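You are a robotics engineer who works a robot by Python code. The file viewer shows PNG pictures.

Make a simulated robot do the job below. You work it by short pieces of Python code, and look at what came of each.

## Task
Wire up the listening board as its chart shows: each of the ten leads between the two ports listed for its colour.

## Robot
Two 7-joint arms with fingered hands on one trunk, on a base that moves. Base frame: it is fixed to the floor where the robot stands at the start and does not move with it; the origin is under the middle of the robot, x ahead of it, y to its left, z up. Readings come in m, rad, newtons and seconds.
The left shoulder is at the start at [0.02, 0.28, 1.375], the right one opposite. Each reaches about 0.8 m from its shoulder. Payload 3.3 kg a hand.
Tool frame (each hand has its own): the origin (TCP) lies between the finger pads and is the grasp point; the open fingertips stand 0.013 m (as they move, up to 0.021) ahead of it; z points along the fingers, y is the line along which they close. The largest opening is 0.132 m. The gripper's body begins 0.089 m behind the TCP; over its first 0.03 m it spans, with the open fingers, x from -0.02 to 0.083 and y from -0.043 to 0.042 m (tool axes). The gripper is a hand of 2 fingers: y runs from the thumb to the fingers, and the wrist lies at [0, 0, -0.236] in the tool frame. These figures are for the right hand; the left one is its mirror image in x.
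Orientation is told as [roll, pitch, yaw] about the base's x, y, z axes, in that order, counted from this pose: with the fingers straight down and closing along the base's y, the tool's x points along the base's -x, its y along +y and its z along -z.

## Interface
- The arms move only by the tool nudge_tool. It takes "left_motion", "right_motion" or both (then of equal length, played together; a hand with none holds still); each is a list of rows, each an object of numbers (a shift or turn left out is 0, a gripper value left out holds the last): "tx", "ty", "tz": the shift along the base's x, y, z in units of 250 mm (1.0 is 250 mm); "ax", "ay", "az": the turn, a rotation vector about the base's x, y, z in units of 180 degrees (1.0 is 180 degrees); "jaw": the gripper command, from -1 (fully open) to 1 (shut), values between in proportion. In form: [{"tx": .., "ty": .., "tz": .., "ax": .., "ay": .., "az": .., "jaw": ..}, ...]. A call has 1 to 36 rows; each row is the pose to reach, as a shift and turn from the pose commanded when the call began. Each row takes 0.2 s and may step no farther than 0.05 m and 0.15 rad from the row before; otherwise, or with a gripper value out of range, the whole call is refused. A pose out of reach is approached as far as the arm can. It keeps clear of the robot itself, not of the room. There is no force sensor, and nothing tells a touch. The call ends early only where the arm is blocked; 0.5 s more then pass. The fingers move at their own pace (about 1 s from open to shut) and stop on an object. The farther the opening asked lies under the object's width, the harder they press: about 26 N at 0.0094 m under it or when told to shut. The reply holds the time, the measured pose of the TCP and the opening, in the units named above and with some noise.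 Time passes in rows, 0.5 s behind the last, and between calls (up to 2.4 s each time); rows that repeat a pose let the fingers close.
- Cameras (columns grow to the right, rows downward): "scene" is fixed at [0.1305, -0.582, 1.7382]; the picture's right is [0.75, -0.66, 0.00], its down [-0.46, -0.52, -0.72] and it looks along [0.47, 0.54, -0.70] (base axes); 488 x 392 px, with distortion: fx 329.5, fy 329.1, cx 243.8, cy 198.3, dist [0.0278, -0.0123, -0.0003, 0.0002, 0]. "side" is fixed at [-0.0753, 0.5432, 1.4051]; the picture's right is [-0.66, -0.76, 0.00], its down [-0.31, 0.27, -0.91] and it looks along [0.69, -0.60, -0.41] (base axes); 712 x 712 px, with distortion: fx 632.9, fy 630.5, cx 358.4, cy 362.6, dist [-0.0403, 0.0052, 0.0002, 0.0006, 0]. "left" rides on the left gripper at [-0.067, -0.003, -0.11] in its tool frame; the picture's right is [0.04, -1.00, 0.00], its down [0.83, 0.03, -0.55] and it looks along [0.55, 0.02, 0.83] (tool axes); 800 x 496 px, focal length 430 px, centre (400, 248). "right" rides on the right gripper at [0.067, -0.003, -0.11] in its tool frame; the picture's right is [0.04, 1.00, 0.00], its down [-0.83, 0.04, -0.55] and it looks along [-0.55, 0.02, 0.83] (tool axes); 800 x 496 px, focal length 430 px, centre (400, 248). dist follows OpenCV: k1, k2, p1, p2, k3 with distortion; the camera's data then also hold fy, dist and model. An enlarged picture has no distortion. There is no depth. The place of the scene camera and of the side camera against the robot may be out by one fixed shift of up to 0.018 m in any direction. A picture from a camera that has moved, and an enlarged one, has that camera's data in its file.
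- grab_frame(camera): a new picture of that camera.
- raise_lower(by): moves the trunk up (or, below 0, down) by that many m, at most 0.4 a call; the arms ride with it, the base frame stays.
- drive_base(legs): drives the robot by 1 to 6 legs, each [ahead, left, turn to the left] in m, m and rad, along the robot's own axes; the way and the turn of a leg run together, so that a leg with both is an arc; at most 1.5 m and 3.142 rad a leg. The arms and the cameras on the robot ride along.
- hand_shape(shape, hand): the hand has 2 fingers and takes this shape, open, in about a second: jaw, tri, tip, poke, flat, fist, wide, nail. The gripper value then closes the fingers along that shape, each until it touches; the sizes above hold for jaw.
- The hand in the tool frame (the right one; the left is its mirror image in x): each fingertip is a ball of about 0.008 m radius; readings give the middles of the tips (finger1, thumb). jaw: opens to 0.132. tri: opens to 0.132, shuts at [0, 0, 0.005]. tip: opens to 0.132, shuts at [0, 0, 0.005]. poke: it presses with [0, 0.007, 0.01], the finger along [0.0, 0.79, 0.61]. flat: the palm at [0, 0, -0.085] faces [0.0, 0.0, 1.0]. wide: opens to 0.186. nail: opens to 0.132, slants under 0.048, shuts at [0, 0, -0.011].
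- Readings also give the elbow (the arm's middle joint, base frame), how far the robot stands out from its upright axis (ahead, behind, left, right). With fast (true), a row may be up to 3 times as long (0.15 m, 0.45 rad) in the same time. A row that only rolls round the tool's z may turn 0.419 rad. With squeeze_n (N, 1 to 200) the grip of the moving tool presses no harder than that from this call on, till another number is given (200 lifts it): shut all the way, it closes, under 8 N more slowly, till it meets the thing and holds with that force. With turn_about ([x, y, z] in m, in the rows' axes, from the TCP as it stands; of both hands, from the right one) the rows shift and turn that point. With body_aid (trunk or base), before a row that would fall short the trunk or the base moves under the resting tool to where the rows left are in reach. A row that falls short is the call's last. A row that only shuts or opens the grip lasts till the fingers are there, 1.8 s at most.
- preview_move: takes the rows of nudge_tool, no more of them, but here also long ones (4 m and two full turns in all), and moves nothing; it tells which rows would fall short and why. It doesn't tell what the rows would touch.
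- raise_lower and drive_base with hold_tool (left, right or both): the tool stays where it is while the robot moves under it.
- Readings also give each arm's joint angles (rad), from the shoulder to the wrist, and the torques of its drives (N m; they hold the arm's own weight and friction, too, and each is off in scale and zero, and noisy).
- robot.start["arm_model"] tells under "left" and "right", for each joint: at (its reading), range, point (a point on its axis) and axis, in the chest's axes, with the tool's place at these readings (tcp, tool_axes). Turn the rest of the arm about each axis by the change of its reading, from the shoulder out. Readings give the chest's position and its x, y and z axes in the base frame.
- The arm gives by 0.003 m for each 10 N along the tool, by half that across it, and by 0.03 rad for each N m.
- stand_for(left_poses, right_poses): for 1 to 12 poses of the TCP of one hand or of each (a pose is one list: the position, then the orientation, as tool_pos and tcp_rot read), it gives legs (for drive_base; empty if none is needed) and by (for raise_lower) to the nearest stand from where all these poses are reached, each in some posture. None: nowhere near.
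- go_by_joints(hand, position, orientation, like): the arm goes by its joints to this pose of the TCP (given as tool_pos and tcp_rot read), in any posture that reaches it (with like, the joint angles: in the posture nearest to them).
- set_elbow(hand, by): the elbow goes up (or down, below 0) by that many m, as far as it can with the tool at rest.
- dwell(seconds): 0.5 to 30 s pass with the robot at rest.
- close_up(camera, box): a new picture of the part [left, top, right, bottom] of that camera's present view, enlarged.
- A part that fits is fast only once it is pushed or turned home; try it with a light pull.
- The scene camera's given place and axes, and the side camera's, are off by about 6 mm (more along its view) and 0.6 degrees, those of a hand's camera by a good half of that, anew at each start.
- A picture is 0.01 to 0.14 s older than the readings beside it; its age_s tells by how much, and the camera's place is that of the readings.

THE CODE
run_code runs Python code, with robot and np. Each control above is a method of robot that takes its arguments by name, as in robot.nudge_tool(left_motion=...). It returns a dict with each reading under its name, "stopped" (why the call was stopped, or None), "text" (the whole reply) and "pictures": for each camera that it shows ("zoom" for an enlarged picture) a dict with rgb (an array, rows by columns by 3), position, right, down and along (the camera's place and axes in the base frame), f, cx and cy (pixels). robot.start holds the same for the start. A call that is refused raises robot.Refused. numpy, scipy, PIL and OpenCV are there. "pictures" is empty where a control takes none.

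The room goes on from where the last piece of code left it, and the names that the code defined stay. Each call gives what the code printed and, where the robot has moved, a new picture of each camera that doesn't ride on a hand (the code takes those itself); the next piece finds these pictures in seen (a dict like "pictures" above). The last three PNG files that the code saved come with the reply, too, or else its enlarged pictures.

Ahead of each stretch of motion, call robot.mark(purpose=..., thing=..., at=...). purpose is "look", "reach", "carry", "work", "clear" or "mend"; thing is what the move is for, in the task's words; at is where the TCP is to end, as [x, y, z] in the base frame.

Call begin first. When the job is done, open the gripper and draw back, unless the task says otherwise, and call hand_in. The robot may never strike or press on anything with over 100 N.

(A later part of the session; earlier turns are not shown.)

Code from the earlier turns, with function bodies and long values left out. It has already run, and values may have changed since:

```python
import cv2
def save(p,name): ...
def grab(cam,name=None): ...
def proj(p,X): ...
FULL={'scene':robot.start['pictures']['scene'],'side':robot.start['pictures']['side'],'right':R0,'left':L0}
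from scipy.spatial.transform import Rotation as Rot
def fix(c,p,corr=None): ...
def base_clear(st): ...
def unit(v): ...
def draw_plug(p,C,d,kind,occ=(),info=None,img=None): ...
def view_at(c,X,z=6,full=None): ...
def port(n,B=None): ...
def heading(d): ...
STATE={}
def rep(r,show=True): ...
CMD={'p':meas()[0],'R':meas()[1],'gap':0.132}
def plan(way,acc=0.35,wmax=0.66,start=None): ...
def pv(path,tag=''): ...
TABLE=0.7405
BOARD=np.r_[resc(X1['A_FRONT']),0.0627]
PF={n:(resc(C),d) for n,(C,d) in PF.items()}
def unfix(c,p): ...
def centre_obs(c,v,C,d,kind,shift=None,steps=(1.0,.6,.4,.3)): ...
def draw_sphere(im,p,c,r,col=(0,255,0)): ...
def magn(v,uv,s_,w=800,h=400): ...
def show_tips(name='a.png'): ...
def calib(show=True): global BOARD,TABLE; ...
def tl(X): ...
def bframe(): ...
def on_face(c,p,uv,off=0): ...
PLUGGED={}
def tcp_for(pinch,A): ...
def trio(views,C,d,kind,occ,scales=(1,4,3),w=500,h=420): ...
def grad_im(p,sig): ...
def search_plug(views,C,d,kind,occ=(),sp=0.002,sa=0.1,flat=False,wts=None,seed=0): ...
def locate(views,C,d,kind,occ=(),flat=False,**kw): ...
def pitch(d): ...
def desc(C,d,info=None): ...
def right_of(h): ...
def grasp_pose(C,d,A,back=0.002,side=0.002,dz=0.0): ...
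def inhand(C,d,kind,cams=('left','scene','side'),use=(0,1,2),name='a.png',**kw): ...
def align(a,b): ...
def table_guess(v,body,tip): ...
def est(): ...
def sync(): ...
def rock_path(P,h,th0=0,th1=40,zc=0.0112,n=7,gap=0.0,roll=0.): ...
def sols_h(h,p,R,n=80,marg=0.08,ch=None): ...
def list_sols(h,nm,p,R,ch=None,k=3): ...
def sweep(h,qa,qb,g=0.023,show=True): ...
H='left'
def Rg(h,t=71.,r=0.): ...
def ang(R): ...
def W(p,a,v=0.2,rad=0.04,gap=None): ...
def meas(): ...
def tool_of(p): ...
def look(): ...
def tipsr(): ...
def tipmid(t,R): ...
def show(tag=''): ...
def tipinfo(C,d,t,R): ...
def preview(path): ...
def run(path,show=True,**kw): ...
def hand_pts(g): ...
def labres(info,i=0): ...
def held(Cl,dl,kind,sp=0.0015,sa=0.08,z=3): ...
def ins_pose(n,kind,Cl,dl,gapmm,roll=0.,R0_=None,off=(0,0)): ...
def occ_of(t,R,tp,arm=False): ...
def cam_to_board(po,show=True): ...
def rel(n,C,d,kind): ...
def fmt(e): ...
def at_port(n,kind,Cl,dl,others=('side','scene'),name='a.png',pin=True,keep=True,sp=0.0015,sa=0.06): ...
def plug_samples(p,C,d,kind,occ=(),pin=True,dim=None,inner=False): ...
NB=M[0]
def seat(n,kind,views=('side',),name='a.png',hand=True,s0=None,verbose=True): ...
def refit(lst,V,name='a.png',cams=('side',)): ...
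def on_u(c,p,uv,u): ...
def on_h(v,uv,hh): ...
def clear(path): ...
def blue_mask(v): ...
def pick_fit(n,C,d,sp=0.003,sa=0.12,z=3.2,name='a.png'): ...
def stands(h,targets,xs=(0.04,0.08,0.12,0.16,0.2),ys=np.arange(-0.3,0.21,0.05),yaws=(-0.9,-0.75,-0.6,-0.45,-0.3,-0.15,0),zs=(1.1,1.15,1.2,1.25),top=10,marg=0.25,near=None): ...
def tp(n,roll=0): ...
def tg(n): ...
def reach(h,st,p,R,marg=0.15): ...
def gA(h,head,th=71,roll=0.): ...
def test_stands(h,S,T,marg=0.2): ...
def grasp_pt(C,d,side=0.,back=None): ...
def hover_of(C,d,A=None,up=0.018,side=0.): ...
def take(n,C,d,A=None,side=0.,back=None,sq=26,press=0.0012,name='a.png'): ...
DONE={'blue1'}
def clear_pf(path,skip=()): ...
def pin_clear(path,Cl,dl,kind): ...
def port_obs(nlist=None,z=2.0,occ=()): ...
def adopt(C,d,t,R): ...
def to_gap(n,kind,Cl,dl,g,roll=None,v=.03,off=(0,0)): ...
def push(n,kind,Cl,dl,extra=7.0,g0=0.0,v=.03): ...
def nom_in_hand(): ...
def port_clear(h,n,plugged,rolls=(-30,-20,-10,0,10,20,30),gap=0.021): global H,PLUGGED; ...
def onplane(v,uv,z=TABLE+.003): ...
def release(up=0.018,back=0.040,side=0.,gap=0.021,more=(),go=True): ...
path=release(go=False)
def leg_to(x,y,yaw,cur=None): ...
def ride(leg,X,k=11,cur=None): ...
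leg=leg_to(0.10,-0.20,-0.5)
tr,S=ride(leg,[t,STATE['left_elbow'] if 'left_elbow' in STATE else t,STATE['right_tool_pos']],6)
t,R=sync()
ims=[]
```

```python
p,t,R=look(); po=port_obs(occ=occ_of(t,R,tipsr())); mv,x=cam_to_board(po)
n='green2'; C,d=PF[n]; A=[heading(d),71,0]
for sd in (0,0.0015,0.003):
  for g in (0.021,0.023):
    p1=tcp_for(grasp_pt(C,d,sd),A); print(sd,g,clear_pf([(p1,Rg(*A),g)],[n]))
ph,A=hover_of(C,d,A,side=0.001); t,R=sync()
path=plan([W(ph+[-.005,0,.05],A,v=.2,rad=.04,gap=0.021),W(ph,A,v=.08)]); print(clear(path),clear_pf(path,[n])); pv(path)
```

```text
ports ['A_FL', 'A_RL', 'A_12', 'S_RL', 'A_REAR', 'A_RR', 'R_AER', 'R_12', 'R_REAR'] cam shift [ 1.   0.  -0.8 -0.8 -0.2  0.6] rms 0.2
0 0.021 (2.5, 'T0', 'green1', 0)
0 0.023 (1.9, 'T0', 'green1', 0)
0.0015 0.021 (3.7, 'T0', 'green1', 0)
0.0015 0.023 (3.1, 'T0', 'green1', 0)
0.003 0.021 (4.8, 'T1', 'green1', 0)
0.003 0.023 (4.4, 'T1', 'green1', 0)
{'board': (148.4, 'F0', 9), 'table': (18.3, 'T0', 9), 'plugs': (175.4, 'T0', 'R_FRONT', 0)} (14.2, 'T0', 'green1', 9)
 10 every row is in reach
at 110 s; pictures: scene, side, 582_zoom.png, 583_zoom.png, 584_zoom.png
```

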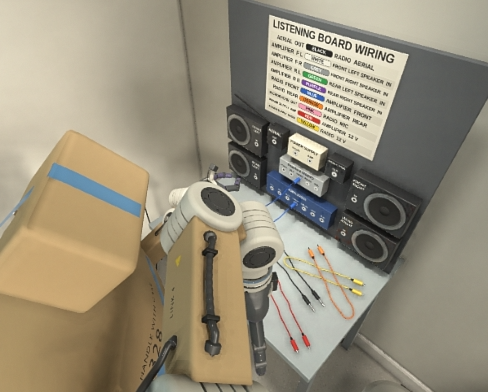

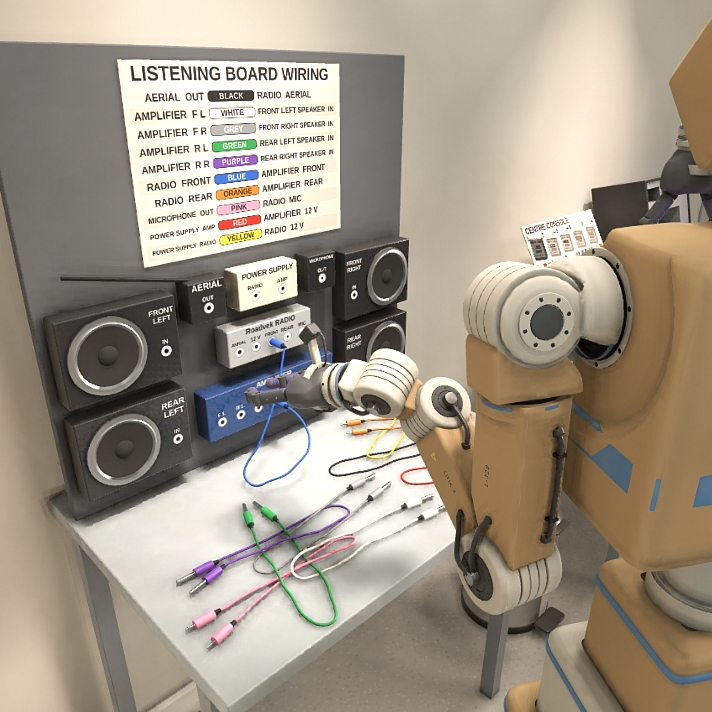

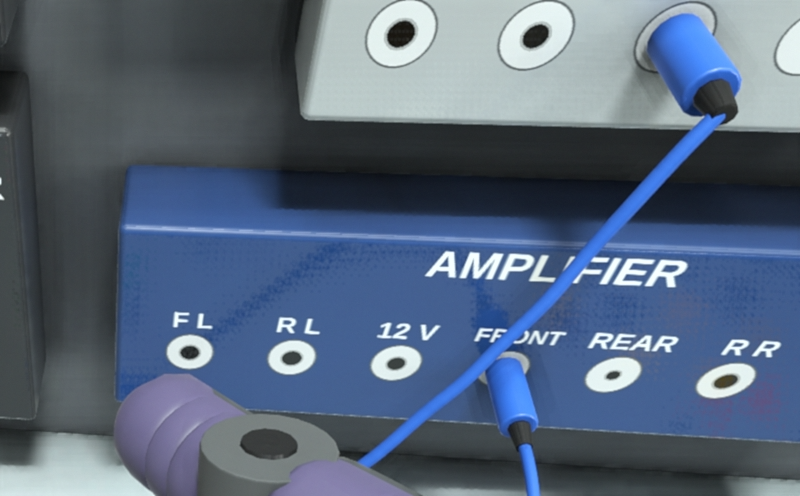

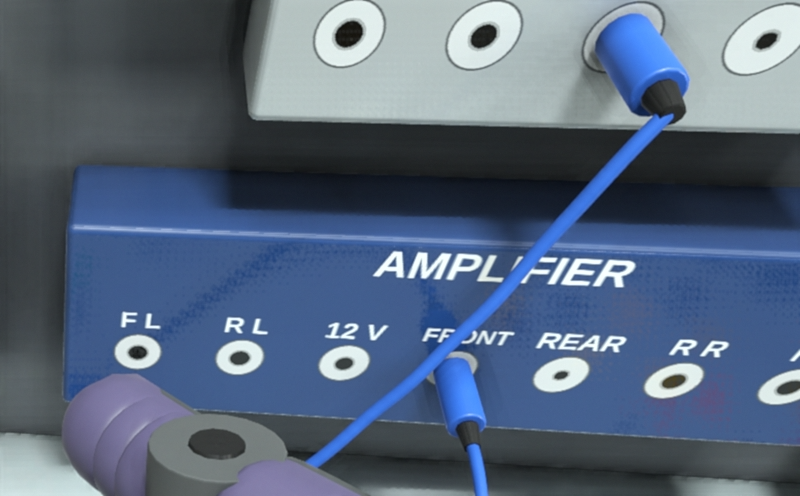

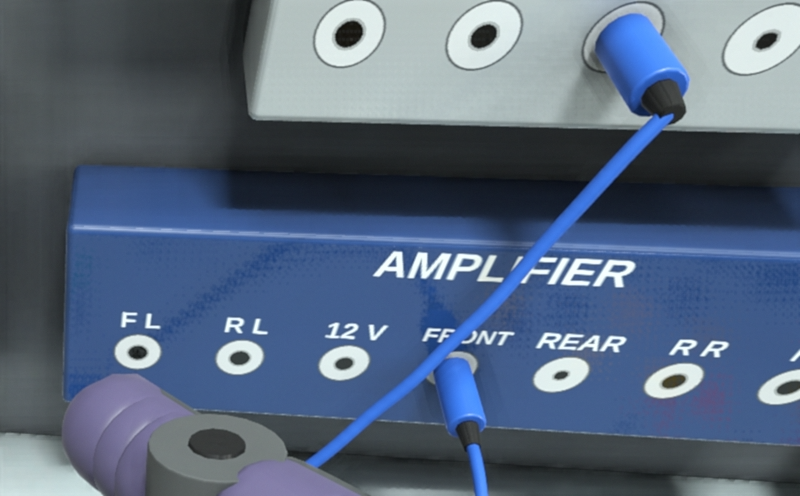

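```python
robot.mark(purpose='reach',thing='green lead, first plug',at=[float(x) for x in tcp_for(grasp_pt(C,d),A)])
run(path)
C,d,info=pick_fit(n,C,d,sp=0.002,sa=0.06,z=2.4); t,R=show()
```

```text
t 113.2 rows 10 at [0.6654 0.1285 0.7664] [-19.7  71.1  -0.2] err [ 0.2 -0.  -1.1] gap 0.0232 q [-0.62  0.65  0.13  1.54  0.19  0.19  2.33]
green2 C [0.6794 0.121  0.7459] head -19.9 pitch 0.5 inl [111]/[114] med [0.027]
 pic [0.6644 0.1278 0.7672] [-19.7  71.1  -0.2] err [-0.8 -0.7 -0.2] tips [[18.6, 4.4], [-18.9, 3.8]]
at 113 s; pictures: scene, side, a.png
```

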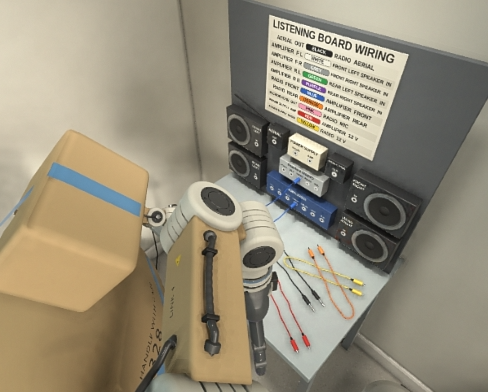

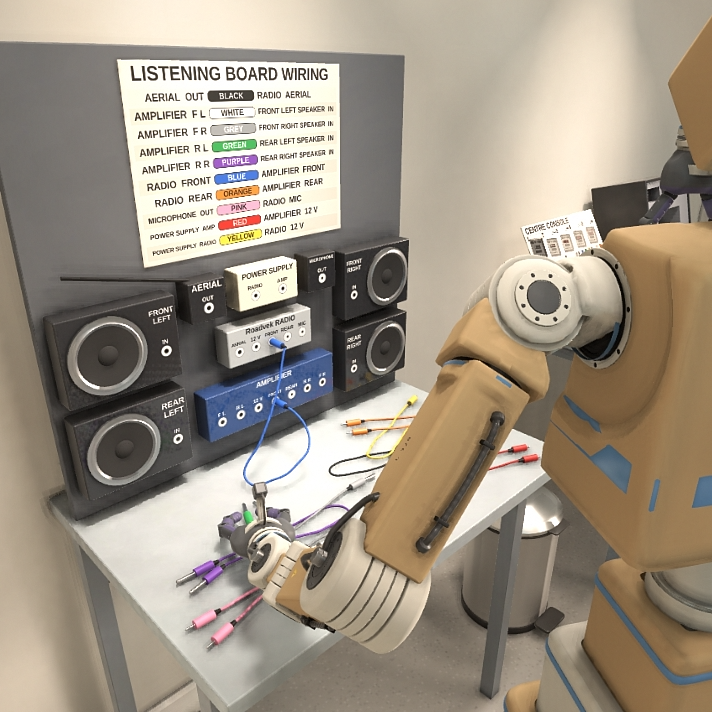

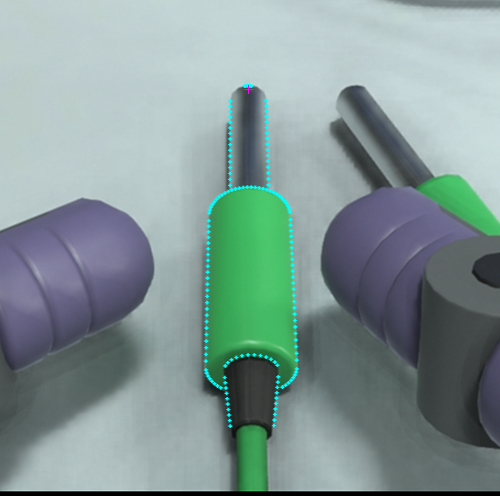

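```python
Cl,dl=take(n,C,d,side=0.0008)
print(Cl,dl)
def carry_plan(port_n,kind,Cl,dl,via=(),gap=8,roll=0,lift=0.03,v=.15):
    b,M=bframe(); t,R=sync(); R0=Rot.from_rotvec(np.radians(roll)*M[0]).as_matrix()@Rg(np.degrees(BOARD[3]),71,0)
    pi,Ri=ins_pose(port_n,kind,Cl,dl,gap,R0_=R0); Ai=ang(Ri); A0=ang(R); Ai[0]=A0[0]+(Ai[0]-A0[0]+180)%360-180
    way=[W(t+[0,0,lift],A0,v=.06,rad=.02)]+[W(p_,A0+(Ai-A0)*f,v=v,rad=.05) for p_,f in via]+[W(pi-.025*M[0],Ai,v=v,rad=.02),W(pi,Ai,v=.05)]
    path=plan(way); print(clear(path),'pin',pin_clear(path,Cl,dl,kind)); ok=pv(path); return path,ok
pn='S_RL';kind='big'
path,ok=carry_plan(pn,kind,Cl,dl)
```

```text
{'board': (146.1, 'F0', 1), 'table': (-0.9, 'T0', 3), 'plugs': (216.4, 'T0', 'A_FRONT', 0)}
t 115.1 rows 7 at [0.6692 0.1275 0.7484] [-20.2  71.3  -0.2] err [-0.5  1.5  0.1] gap 0.0174 q [-0.55  0.63  0.09  1.43  0.18  0.25  2.31]
held C [0.6788 0.1207 0.7452] head -18.4 pitch 1.0 inl [79]/[82] med [0.03] {0: 0.02, 1: 0.01, 2: -0.0, 3: 0.03, 4: -0.06, 5: -0.01, 6: -0.06}
tip along -8.1 radial 10.6 up 1.9; tip along -8.1 radial 11.3 up 2.0; 
[-0.00068738 -0.00146525  0.01069228] [-0.33656292  0.03225332  0.94110845]
{'board': (47.1, 'F0', 8), 'table': (7.2, 'F0', 0), 'plugs': (167.0, 'T1', 'A_FRONT', 8)} pin (4.8, 8)
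 9 every row is in reach
at 115 s; pictures: scene, side, a.png
```

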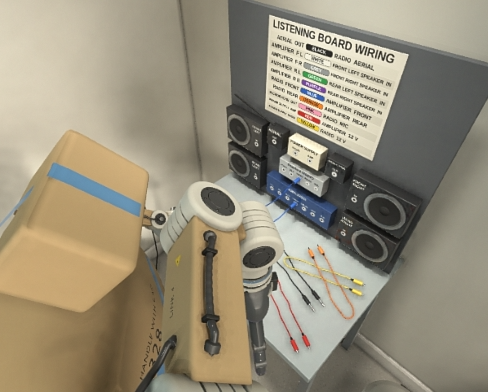

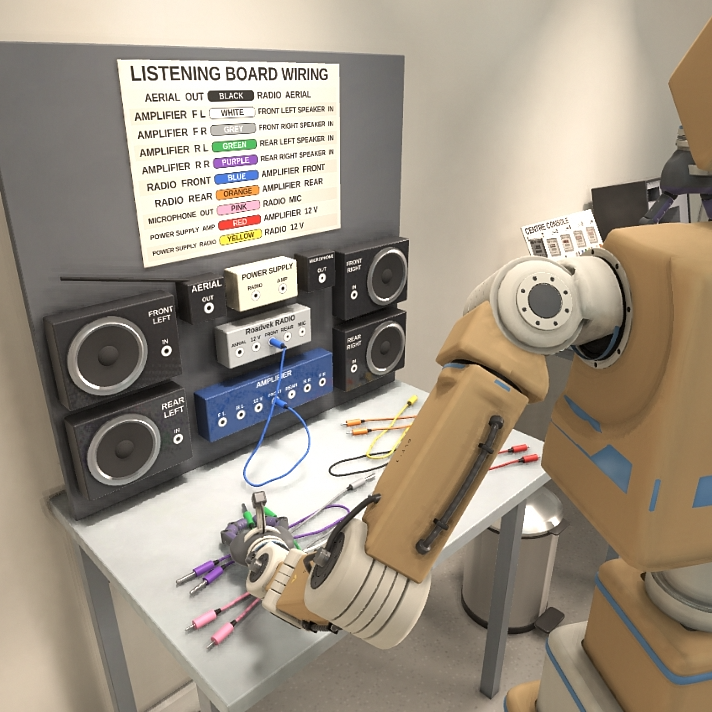

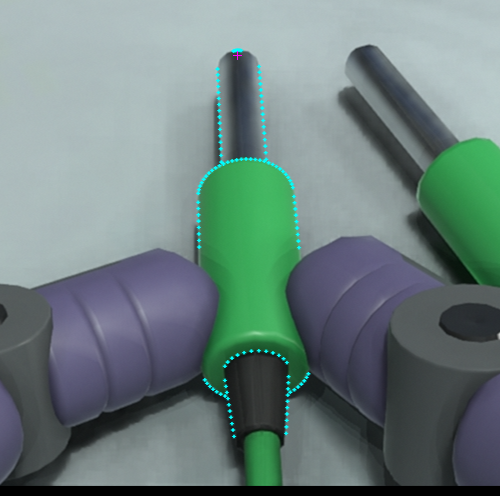

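```python
robot.mark(purpose='carry',thing='green lead to REAR LEFT SPEAKER IN',at=[float(x) for x in ins_pose(pn,kind,Cl,dl,-30)[0]])
run(path)
C,d,t2,R2,e1=at_port(pn,kind,Cl,dl,sa=0.1)
```

```text
t 117.5 rows 9 at [0.7679 0.1568 0.8479] [ 1.8 69.8  0.4] err [-2.4 -0.7  0.6] gap 0.0157 q [-0.37  0.68  0.2   1.69  0.21 -0.43  2.35]
ports ['A_FL', 'A_RL', 'S_RL'] cam shift [ 0.9  0.7  0.9  0.6 -0.2 -0.1] rms 0.4
hand only: gap 6.6 left -1.45 up -0.29 yaw -1.5 pitch 3.1 [78] [90]
joint:     gap 8.2 left -1.63 up -0.56 yaw -1.7 pitch 0.4 [78, 37, 37] [88, 68, 76] [0.049, 0.113, 0.125]
tip along -8.6 radial 11.7 up 2.3; tip along -8.5 radial 12.3 up 1.1;
at 119 s; pictures: scene, side, a.png
```

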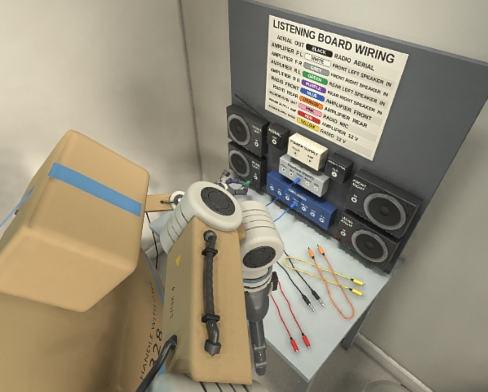

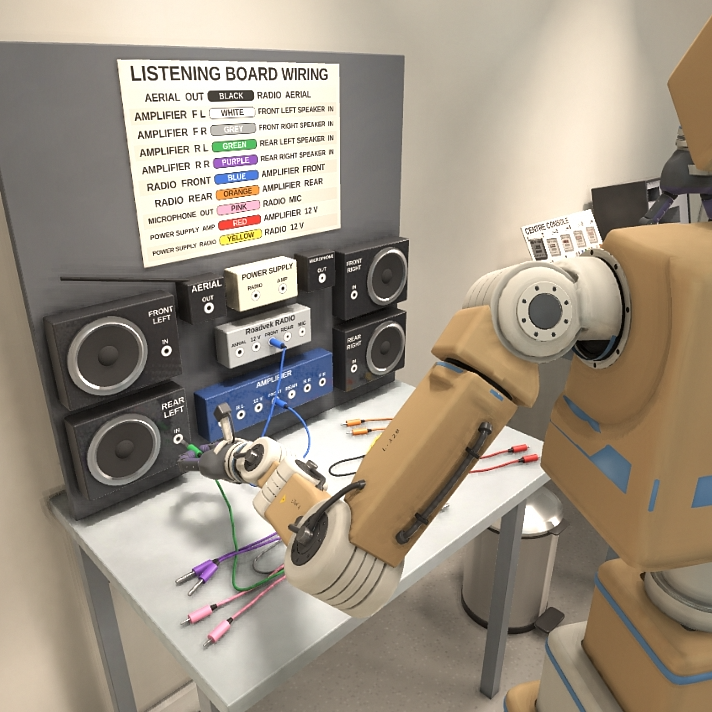

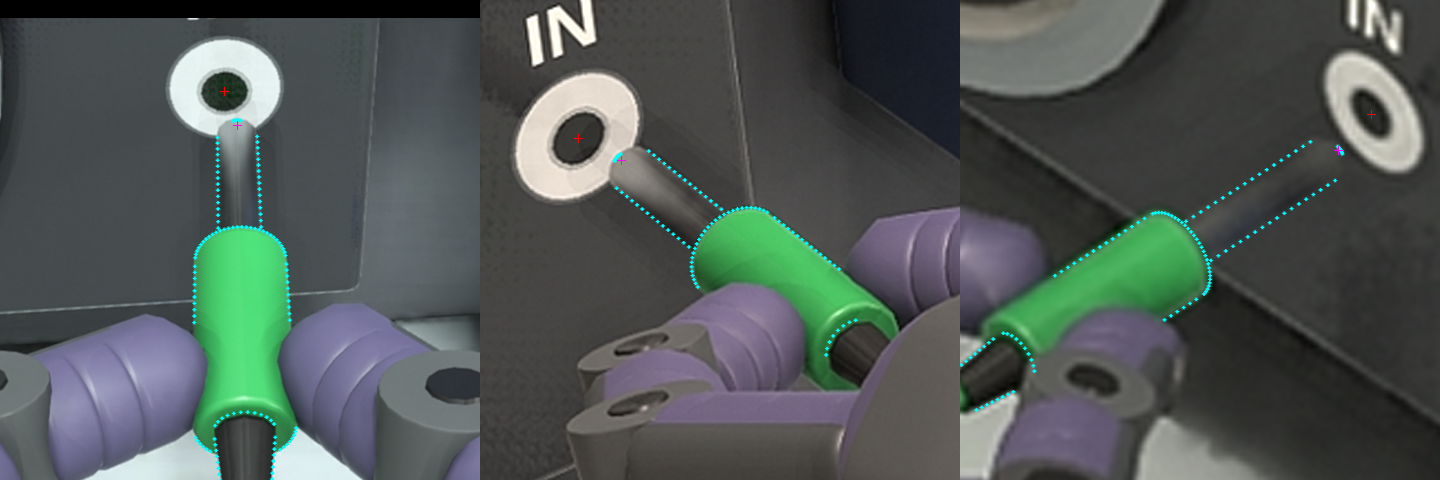

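```python
Cl,dl=adopt(C,d,t2,R2)
to_gap(pn,kind,Cl,dl,2.0)
C,d,t2,R2,e1=at_port(pn,kind,Cl,dl)
```

```text
{'board': (42.2, 'T0', 1), 'table': (97.6, 'T0', 0), 'plugs': (163.6, 'T1', 'A_FRONT', 1)}
t 120.2 rows 2 at [0.7766 0.1585 0.847 ] [ 3.5 69.6  0.3] err [ 1.2  0.8 -0.5] gap 0.0157 q [-0.32  0.67  0.19  1.68  0.22 -0.47  2.33]
ports ['A_FL', 'A_RL'] cam shift [-0.5 -1.3 -0.1 -0.2  0.1 -0.1] rms 0.1
hand only: gap 0.1 left 0.53 up 0.05 yaw 0.3 pitch 1.5 [74] [80]
joint:     gap 1.3 left 0.50 up 0.86 yaw 0.5 pitch 0.7 [64, 70, 59] [77, 85, 92] [0.038, 0.04, 0.087]
tip along -8.2 radial 11.7 up 1.8; tip along -8.1 radial 12.1 up 0.6;
at 120 s; pictures: scene, side, a.png
```

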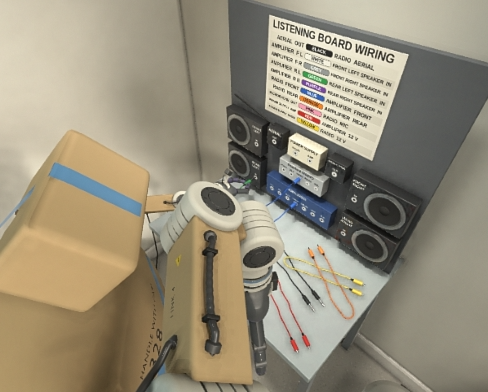

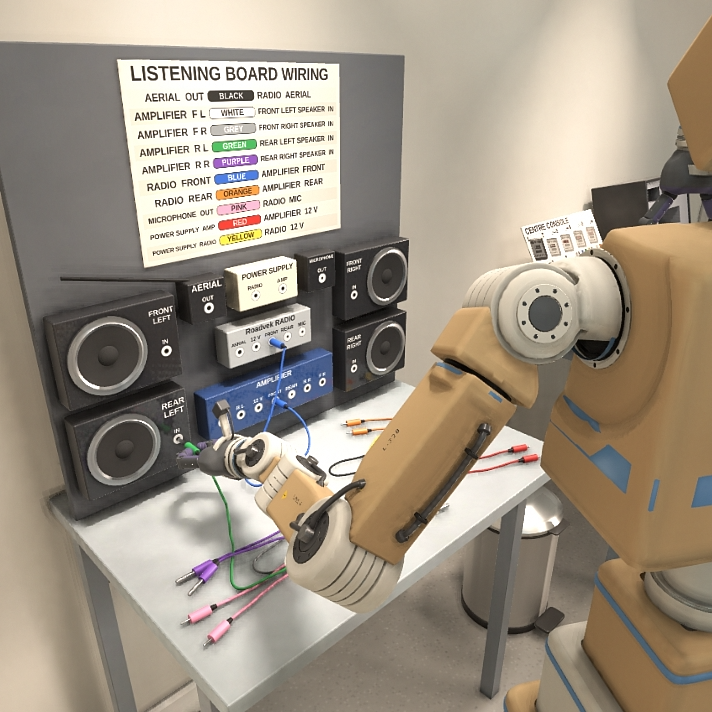

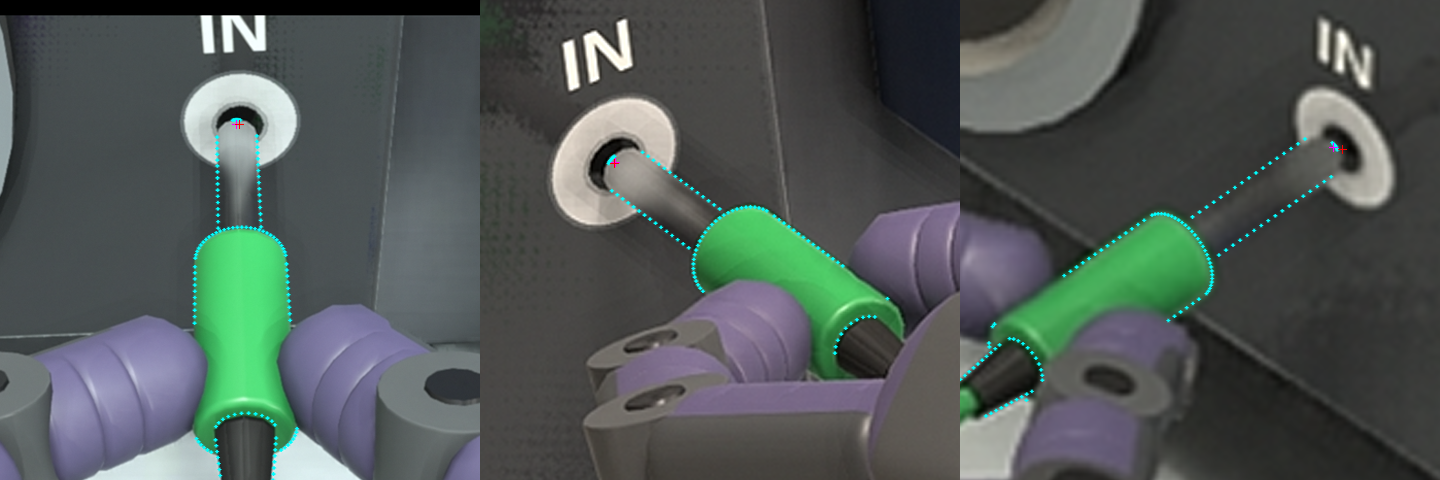

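```python
def push(n,kind,Cl,dl,depth,g0=None,v=.035):
    """depth in mm of the pin tip below the face"""
    R0=CMD['R']; gnow=rel(n,CMD['p']+R0@Cl,R0@dl,kind)[0]; path=[]; st=dict(CMD)
    pb,Rb=ins_pose(n,kind,Cl,dl,-depth,R0_=R0); A=ang(Rb)
    if gnow>0:
        pa,Ra=ins_pose(n,kind,Cl,dl,max(gnow*.5,min(gnow,.8)),R0_=R0); path=[(pa,Ra,0.0)]; st=dict(p=pa,R=Ra,gap=0.0); pm,_=ins_pose(n,kind,Cl,dl,-2,R0_=R0)
        path+=plan([W(pm,A,v=.014,rad=.0005),W(pb,A,v=v)],start=st)
    else: path=plan([W(pb,A,v=v)])
    print(clear(path)); run(path); return pb
Cl,dl=adopt(C,d,t2,R2)
robot.mark(purpose='work',thing='push green plug into REAR LEFT SPEAKER IN',at=[float(x) for x in ins_pose(pn,kind,Cl,dl,-30)[0]])
push(pn,kind,Cl,dl,10)
t,R=show(); v=view_at('side',port(pn)-.02*NB,6); w=view_at(H,port(pn)-.02*NB,2.5); save(np.hstack([v['rgb'][108:604],w['rgb'][:,150:650]]),'a.png')
```

```text
{'board': (29.8, 'T0', 3), 'table': (97.6, 'T0', 0), 'plugs': (160.3, 'T1', 'A_FRONT', 3)}
t 121.3 rows 4 at [0.7882 0.1599 0.8476] [ 3.1 68.7  0.3] err [0.4 1.3 0.6] gap 0.0157 q [-0.29  0.69  0.19  1.64  0.17 -0.47  2.36]
 pic [0.7882 0.1593 0.8481] [ 3.  68.8  0.3] err [0.4 0.7 1.1] tips [[9.8, 2.6], [-13.9, 3.2]]
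at 121 s; pictures: scene, side, a.png
```

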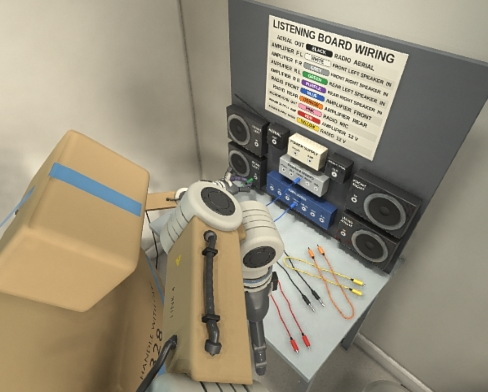

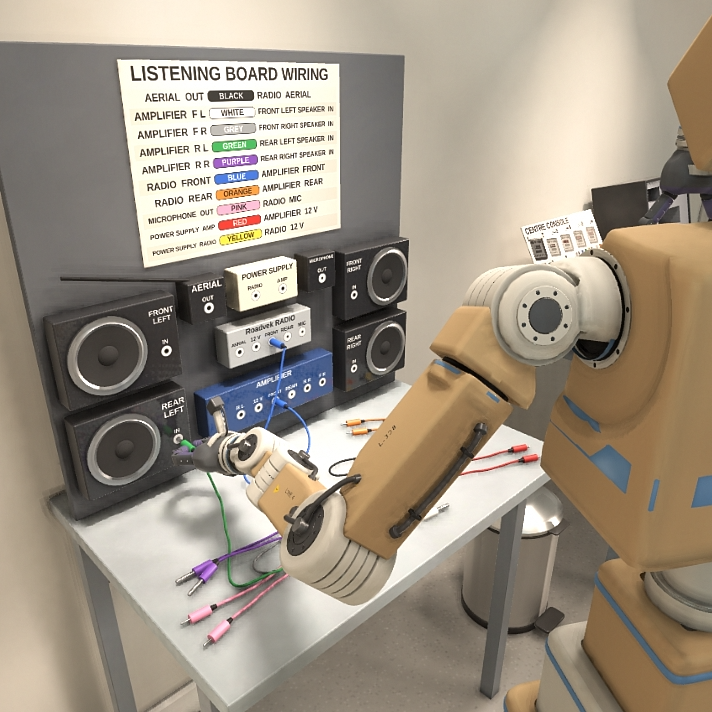

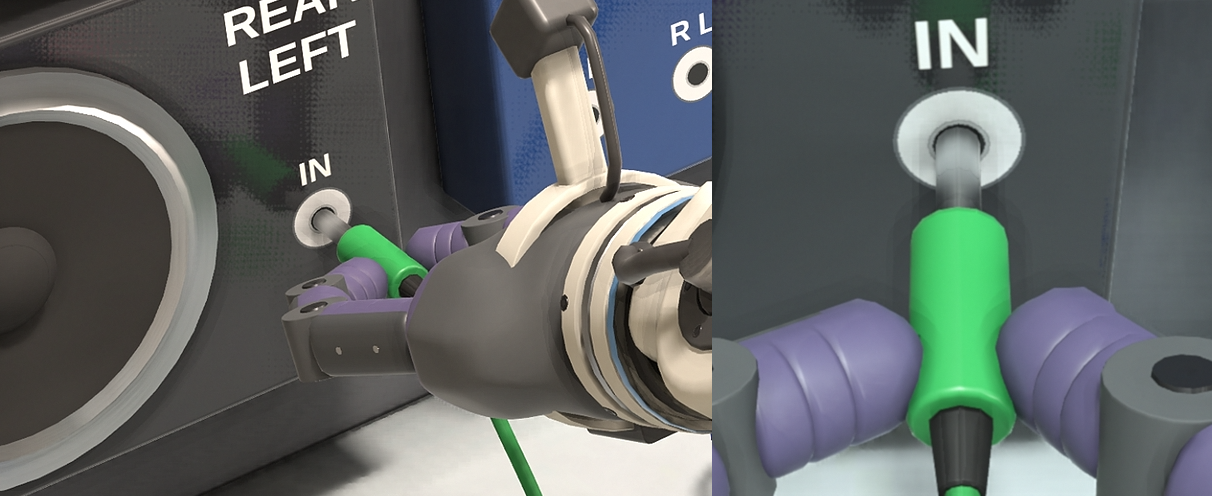

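```python
push(pn,kind,Cl,dl,36)
seat(pn,kind,views=('side','scene')); t,R=show()
```

```text
{'board': (3.8, 'T0', 3), 'table': (97.6, 'T0', 0), 'plugs': (154.3, 'T1', 'A_FRONT', 3)}
t 122.4 rows 4 at [0.8091 0.1593 0.8474] [ 2.9 68.7  0.3] err [-4.7 -0.9  0.4] gap 0.0154 q [-0.19  0.72  0.15  1.53  0.13 -0.44  2.38]
S_RL stands out by mm [0.5, -0.1, -0.3]
 pic [0.8084 0.1603 0.8466] [ 2.8 68.7  0.4] err [-5.4  0.1 -0.4] tips [[9.8, 2.1], [-13.6, 3.5]]
at 122 s; pictures: scene, side, a.png
```

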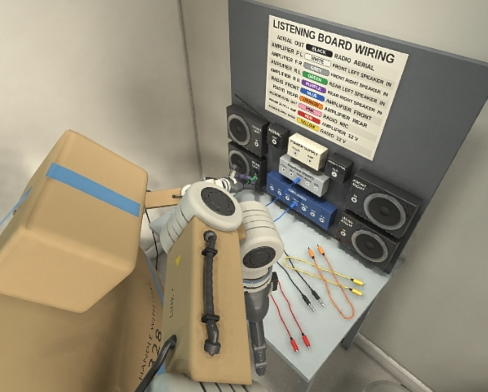

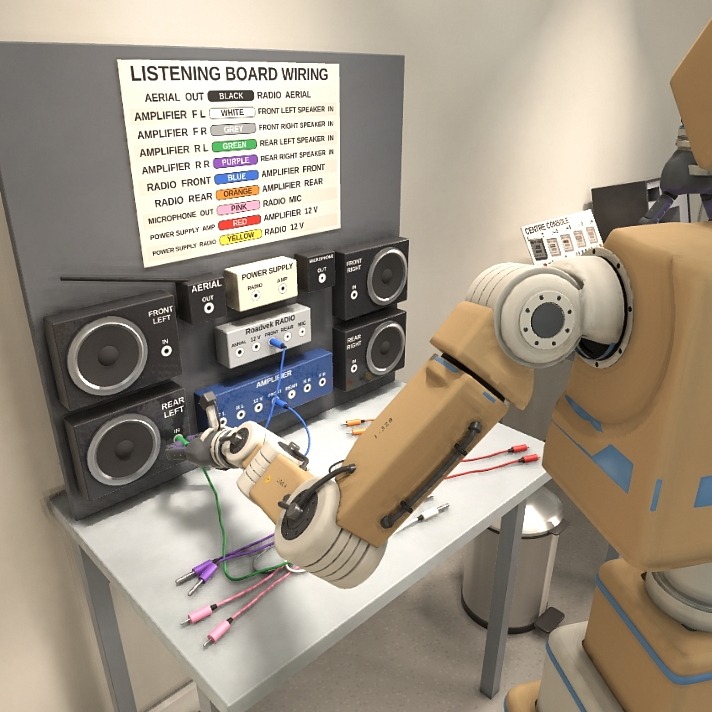

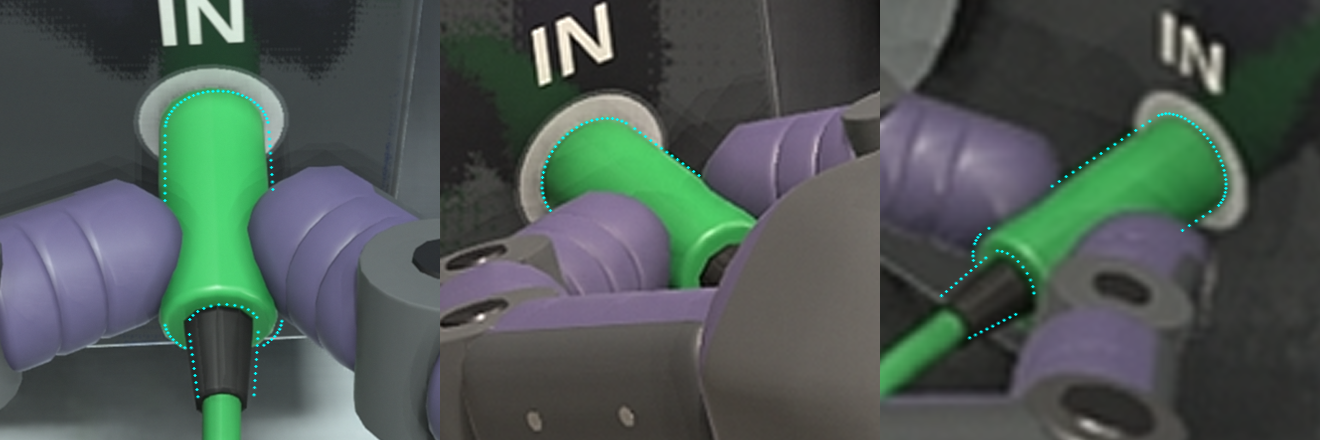

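```python
push(pn,kind,Cl,dl,38,v=.02)
seat(pn,kind,views=('side','scene')); t,R=show()
```

```text
{'board': (1.8, 'T0', 0), 'table': (97.6, 'T0', 0), 'plugs': (154.0, 'T1', 'A_FRONT', 0)}
t 122.8 rows 1 at [0.8095 0.1593 0.8475] [ 2.7 68.6  0.3] err [-6.3 -1.   0.5] gap 0.0157 q [-0.19  0.72  0.15  1.53  0.13 -0.44  2.38]
S_RL stands out by mm [0.3, -0.1, -0.3]
 pic [0.811  0.1582 0.8477] [ 2.8 68.7  0.2] err [-4.8 -2.2  0.7] tips [[9.8, 2.1], [-13.6, 3.5]]
at 123 s; pictures: scene, side, a.png
```

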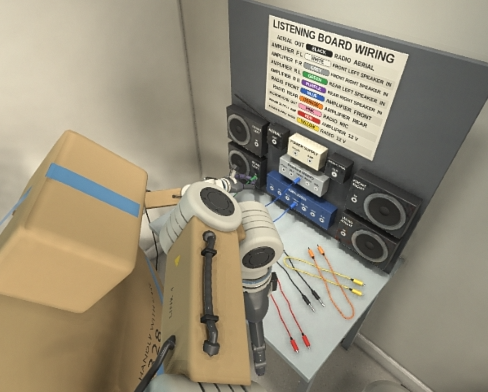

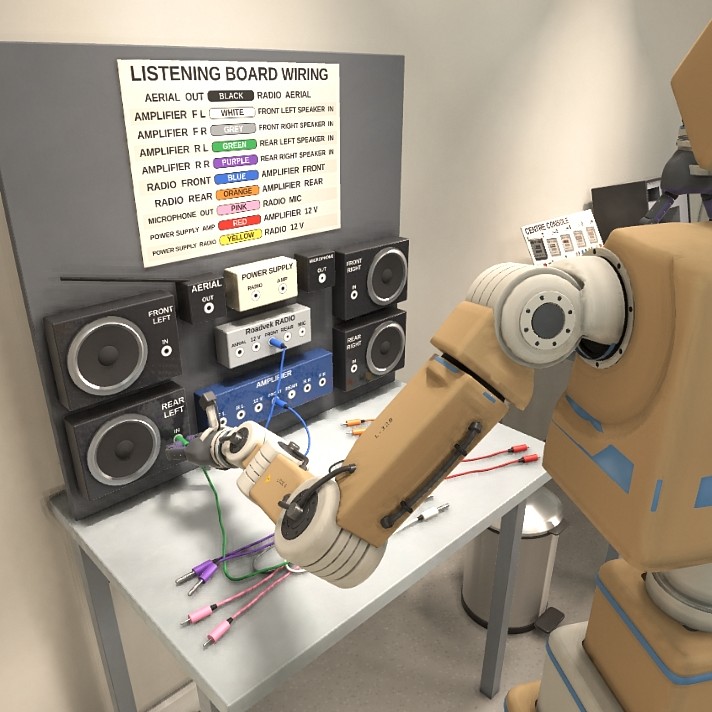

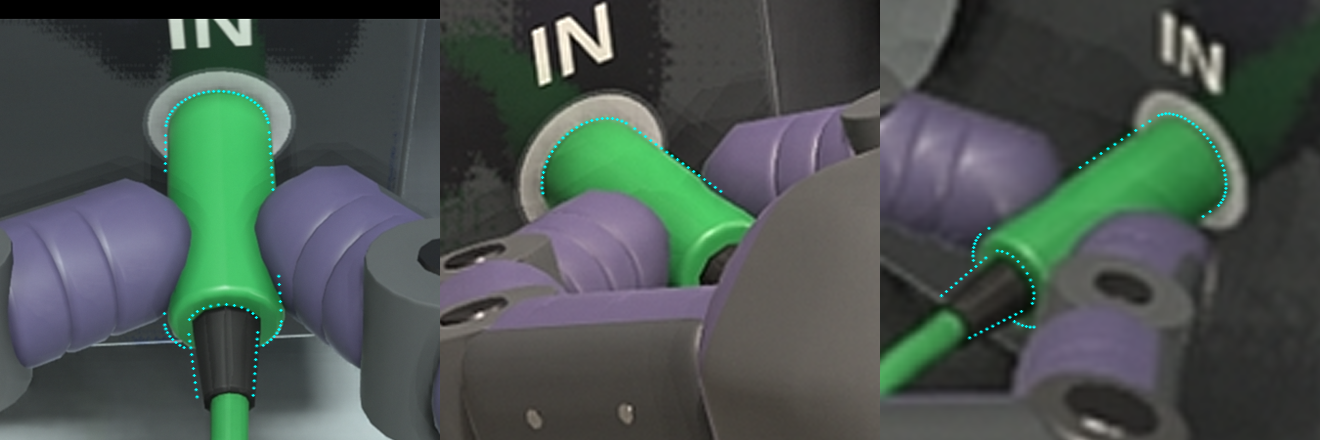

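```python
PLUGGED[pn]='green'; DONE.add('green2')
path=release(up=.025,back=.04,more=[W([0.68,0.11,0.855],[3,71,0],v=.15)],go=False); pv(path)
robot.mark(purpose='clear',thing='green plug in REAR LEFT SPEAKER',at=[float(x) for x in path[-1][0]])
run(path)
for c in ('side','scene'): FULL[c]=grab(c)
seat(pn,kind,views=('side','scene'),name='b.png'); p,t,R=look(); save(p['rgb'],'a.png')
```

```text
lag 5.6 {'board': (6.8, 'F0', 0), 'table': (97.6, 'T0', 0), 'plugs': (2.8, 'T0', 'S_RL', 0)}
 11 every row is in reach
t 125.9 rows 11 at [0.6811 0.1118 0.857 ] [ 2.9 70.7 -0.1] err [1.1 1.8 2. ] gap 0.021 q [-0.55  0.48  0.12  2.04  0.49 -0.51  2.07]
S_RL stands out by mm [0.3, -0.2, -0.4]
at 126 s; pictures: scene, side, b.png, a.png
```

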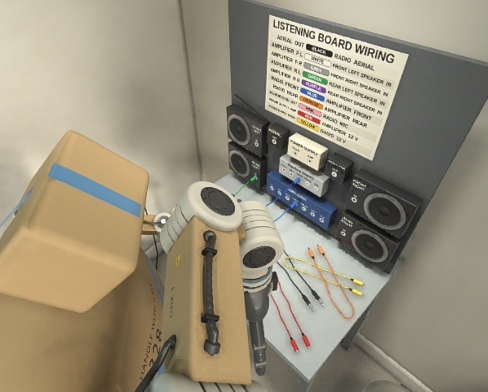

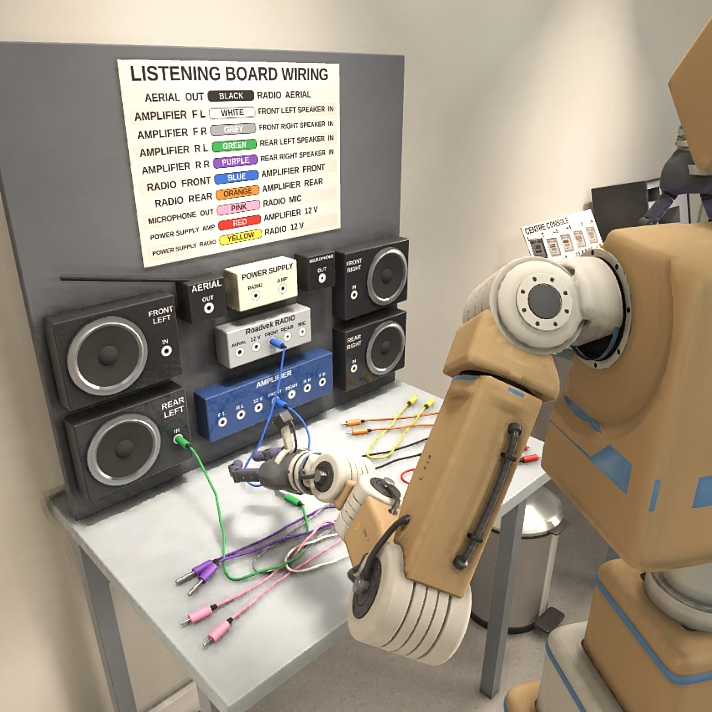

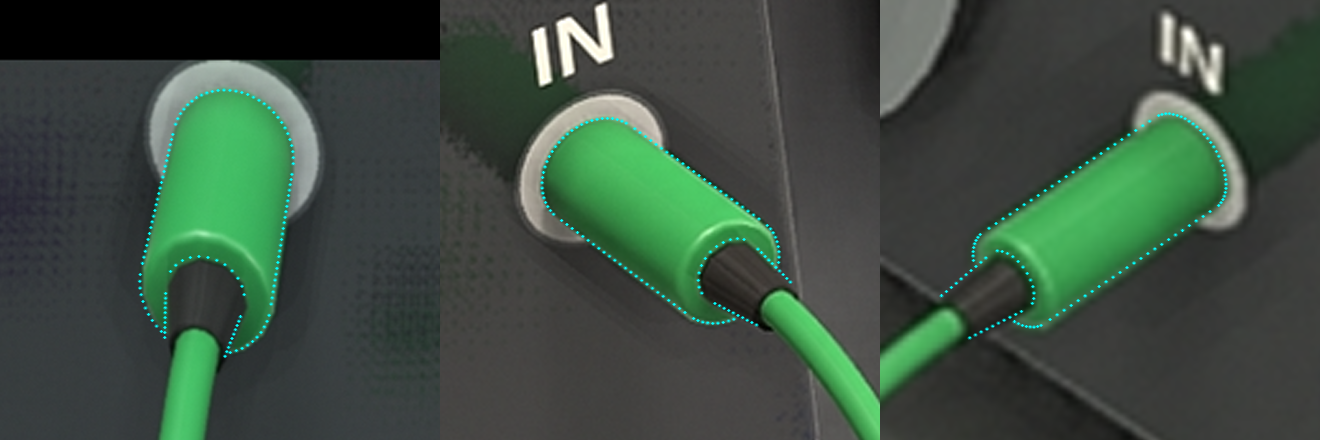

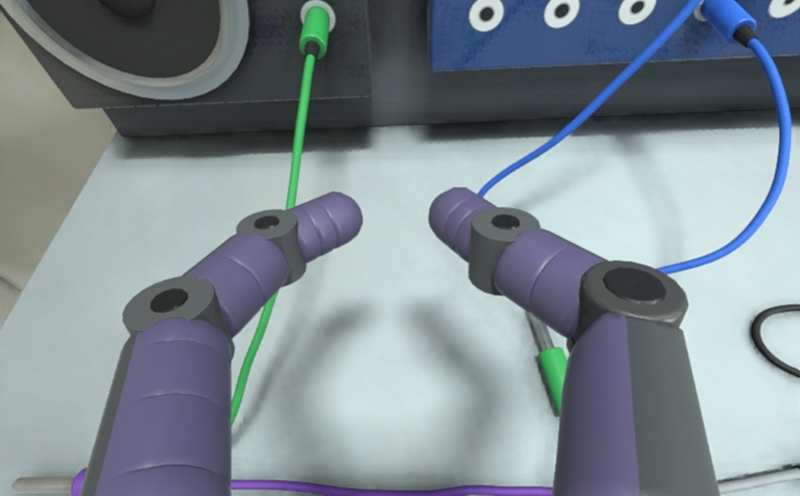

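```python
Vh=fix(H,p); F=onplane(Vh,(553,354),TABLE+.0065); Tp=onplane(Vh,(537,315),TABLE+.0065); d0=unit(Tp-F); C0=F-.015*d0; print(C0,heading(d0))
n='green1'; w=view_at('side',C0,6); C,d,info=locate([w],C0,d0,'big',occ_of(t,R,tipsr(),True),flat=True,sp=0.003,sa=0.15); print(desc(C,d,info)); PF[n]=(C,d)
save(draw_plug(w,C,d,'big',()),'a.png')
```

```text
[0.67490908 0.03397768 0.7459019 ] 12.002873758524144
C [0.6755 0.0358 0.7459] head 10.4 pitch 0.3 inl [72]/[75] med [0.031]
at 126 s; pictures: a.png
```

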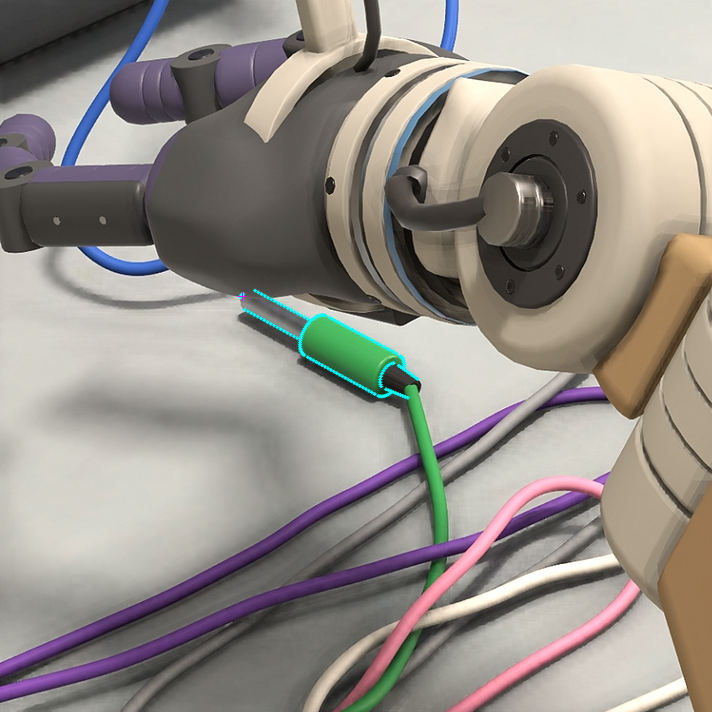

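```python
def cmask(im,col):
    h=cv2.cvtColor(np.ascontiguousarray(im),cv2.COLOR_RGB2HSV).astype(int); Hh,S,Vv=h[...,0],h[...,1],h[...,2]
    r={'blue':(Hh>102)&(Hh<116)&(S>135)&(Vv>125),'green':(Hh>55)&(Hh<80)&(S>100)&(Vv>70),'purple':(Hh>125)&(Hh<145)&(S>135)&(Vv>70),'pink':(Hh>160)&(S>55)&(S<150)&(Vv>140),
       'orange':(Hh>7)&(Hh<18)&(S>155)&(Vv>170),'yellow':(Hh>22)&(Hh<36)&(S>120)&(Vv>130),'red':((Hh<5)|(Hh>174))&(S>160)&(Vv>110),'white':(S<45)&(Vv>225),'black':(Vv<50)}[col]
    return r.astype(np.uint8)
def carve(col,views,lo,hi,step=0.002,dil=1):
    g=np.stack(np.meshgrid(*[np.arange(a,b,step) for a,b in zip(lo,hi)],indexing='ij'),-1).reshape(-1,3)
    for v in views:
        m=cv2.dilate(cmask(v['rgb'],col),np.ones((2*dil+1,)*2,np.uint8)); u=proj(v,g).astype(int); ok=(u[:,0]>=0)&(u[:,1]>=0)&(u[:,0]<m.shape[1])&(u[:,1]<m.shape[0]); g=g[ok]; u=u[ok]; g=g[m[u[:,1],u[:,0]]>0]
    return g
def thin(g,r=0.012):
    out=[]; g=g[np.argsort(-g[:,2])]
    while len(g):
        k=np.linalg.norm(g-g[0],axis=1)<r*1.6; out.append(np.r_[g[k].mean(0),k.sum()]); g=g[~k]
    return np.array(out)
Vs=view_at('side',port('A_12')-.05*NB,3)
g=carve('blue',[Vh,Vs],(0.68,-0.1,0.74),(0.825,0.12,0.99)); print(thin(g).round(3))
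save(Vs['rgb'],'a.png')
```

```text
[[  0.686   0.069   0.908 104.   ]
 [  0.703   0.058   0.898 140.   ]
 [  0.719   0.047   0.889 116.   ]
 [  0.694   0.069   0.899   5.   ]
 [  0.734   0.036   0.882 106.   ]
 [  0.731  -0.003   0.889  15.   ]
 [  0.708   0.06    0.89    1.   ]
 [  0.751   0.021   0.878 113.   ]
 [  0.746  -0.014   0.88   57.   ]
 [  0.732   0.043   0.878   9.   ]
 [  0.767  -0.003   0.874 161.   ]
 [  0.746   0.032   0.868  91.   ]
 [  0.765   0.016   0.865 212.   ]
 [  0.763  -0.027   0.867  75.   ]
 [  0.784  -0.002   0.863 324.   ]
 [  0.783  -0.024   0.866 117.   ]
 [  0.801  -0.027   0.859 341.   ]
 [  0.758   0.027   0.853 148.   ]
 [  0.778  -0.04    0.854 158.   ]
 [  0.776   0.013   0.85  204.   ]
 [  0.741   0.045   0.848  56.   ]
 [  0.815  -0.028   0.851 316.   ]
 [  0.797  -0.005   0.848 211.   ]
 [  0.803  -0.046   0.848 275.   ]
 [  0.821  -0.049   0.846 202.   ]
 [  0.72    0.07    0.844  19.   ]
 [  0.753  -0.041   0.843  82.   ]
 [  0.788   0.008   0.838 211.   ]
 [  0.767   0.027   0.838 211.   ]
 [  0.771  -0.051   0.838 242.   ]
 [  0.735   0.059   0.837  84.   ]
 [  0.754   0.042   0.833 115.   ]
 [  0.793  -0.058   0.835 193.   ]
 [  0.816  -0.063   0.834  94.   ]
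 [  0.812  -0.01    0.834 198.   ]
 [  0.736  -0.042   0.83   84.   ]
 [  0.823  -0.019   0.829  14.   ]
 [  0.782   0.021   0.826 248.   ]
 [  0.751  -0.051   0.826 147.   ]
 [  0.803  -0.068   0.826  53.   ]
 [  0.749   0.054   0.824 122.   ]
 [  0.802   0.005   0.822 159.   ]
 [  0.769   0.036   0.82  208.   ]
 [  0.77   -0.061   0.823 140.   ]
 [  0.789  -0.071   0.818  28.   ]
 [  0.721  -0.035   0.815 125.   ]
 [  0.817  -0.006   0.815  96.   ]
 [  0.822  -0.074   0.824   3.   ]
 [  0.737  -0.048   0.813 157.   ]
 [  0.741   0.072   0.815  23.   ]
 [  0.764   0.048   0.812 126.   ]
 [  0.792   0.019   0.811 211.   ]
 [  0.754  -0.06    0.81   54.   ]
 [  0.781   0.035   0.805 196.   ]
 [  0.771  -0.068   0.811   2.   ]
 [  0.81    0.008   0.802 128.   ]
 [  0.755   0.067   0.803 102.   ]
 [  0.719  -0.033   0.805  39.   ]
 [  0.727  -0.041   0.801  51.   ]
 [  0.822   0.001   0.796  27.   ]
 [  0.775   0.051   0.797 137.   ]
 [  0.741  -0.053   0.801   7.   ]
 [  0.798   0.026   0.793 188.   ]
 [  0.768   0.065   0.789 168.   ]
 [  0.789   0.045   0.784 166.   ]
 [  0.816   0.013   0.785 102.   ]
 [  0.782   0.06    0.777 191.   ]
 [  0.806   0.032   0.776 159.   ]
 [  0.768   0.072   0.78    4.   ]
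 [  0.821   0.019   0.77   62.   ]
 [  0.798   0.05    0.767 133.   ]
 [  0.79    0.06    0.764   9.   ]
 [  0.814   0.038   0.76  151.   ]
 [  0.823   0.033   0.753  23.   ]
 [  0.807   0.051   0.753  15.   ]
 [  0.821   0.042   0.746  16.   ]]
at 126 s; pictures: a.png
```

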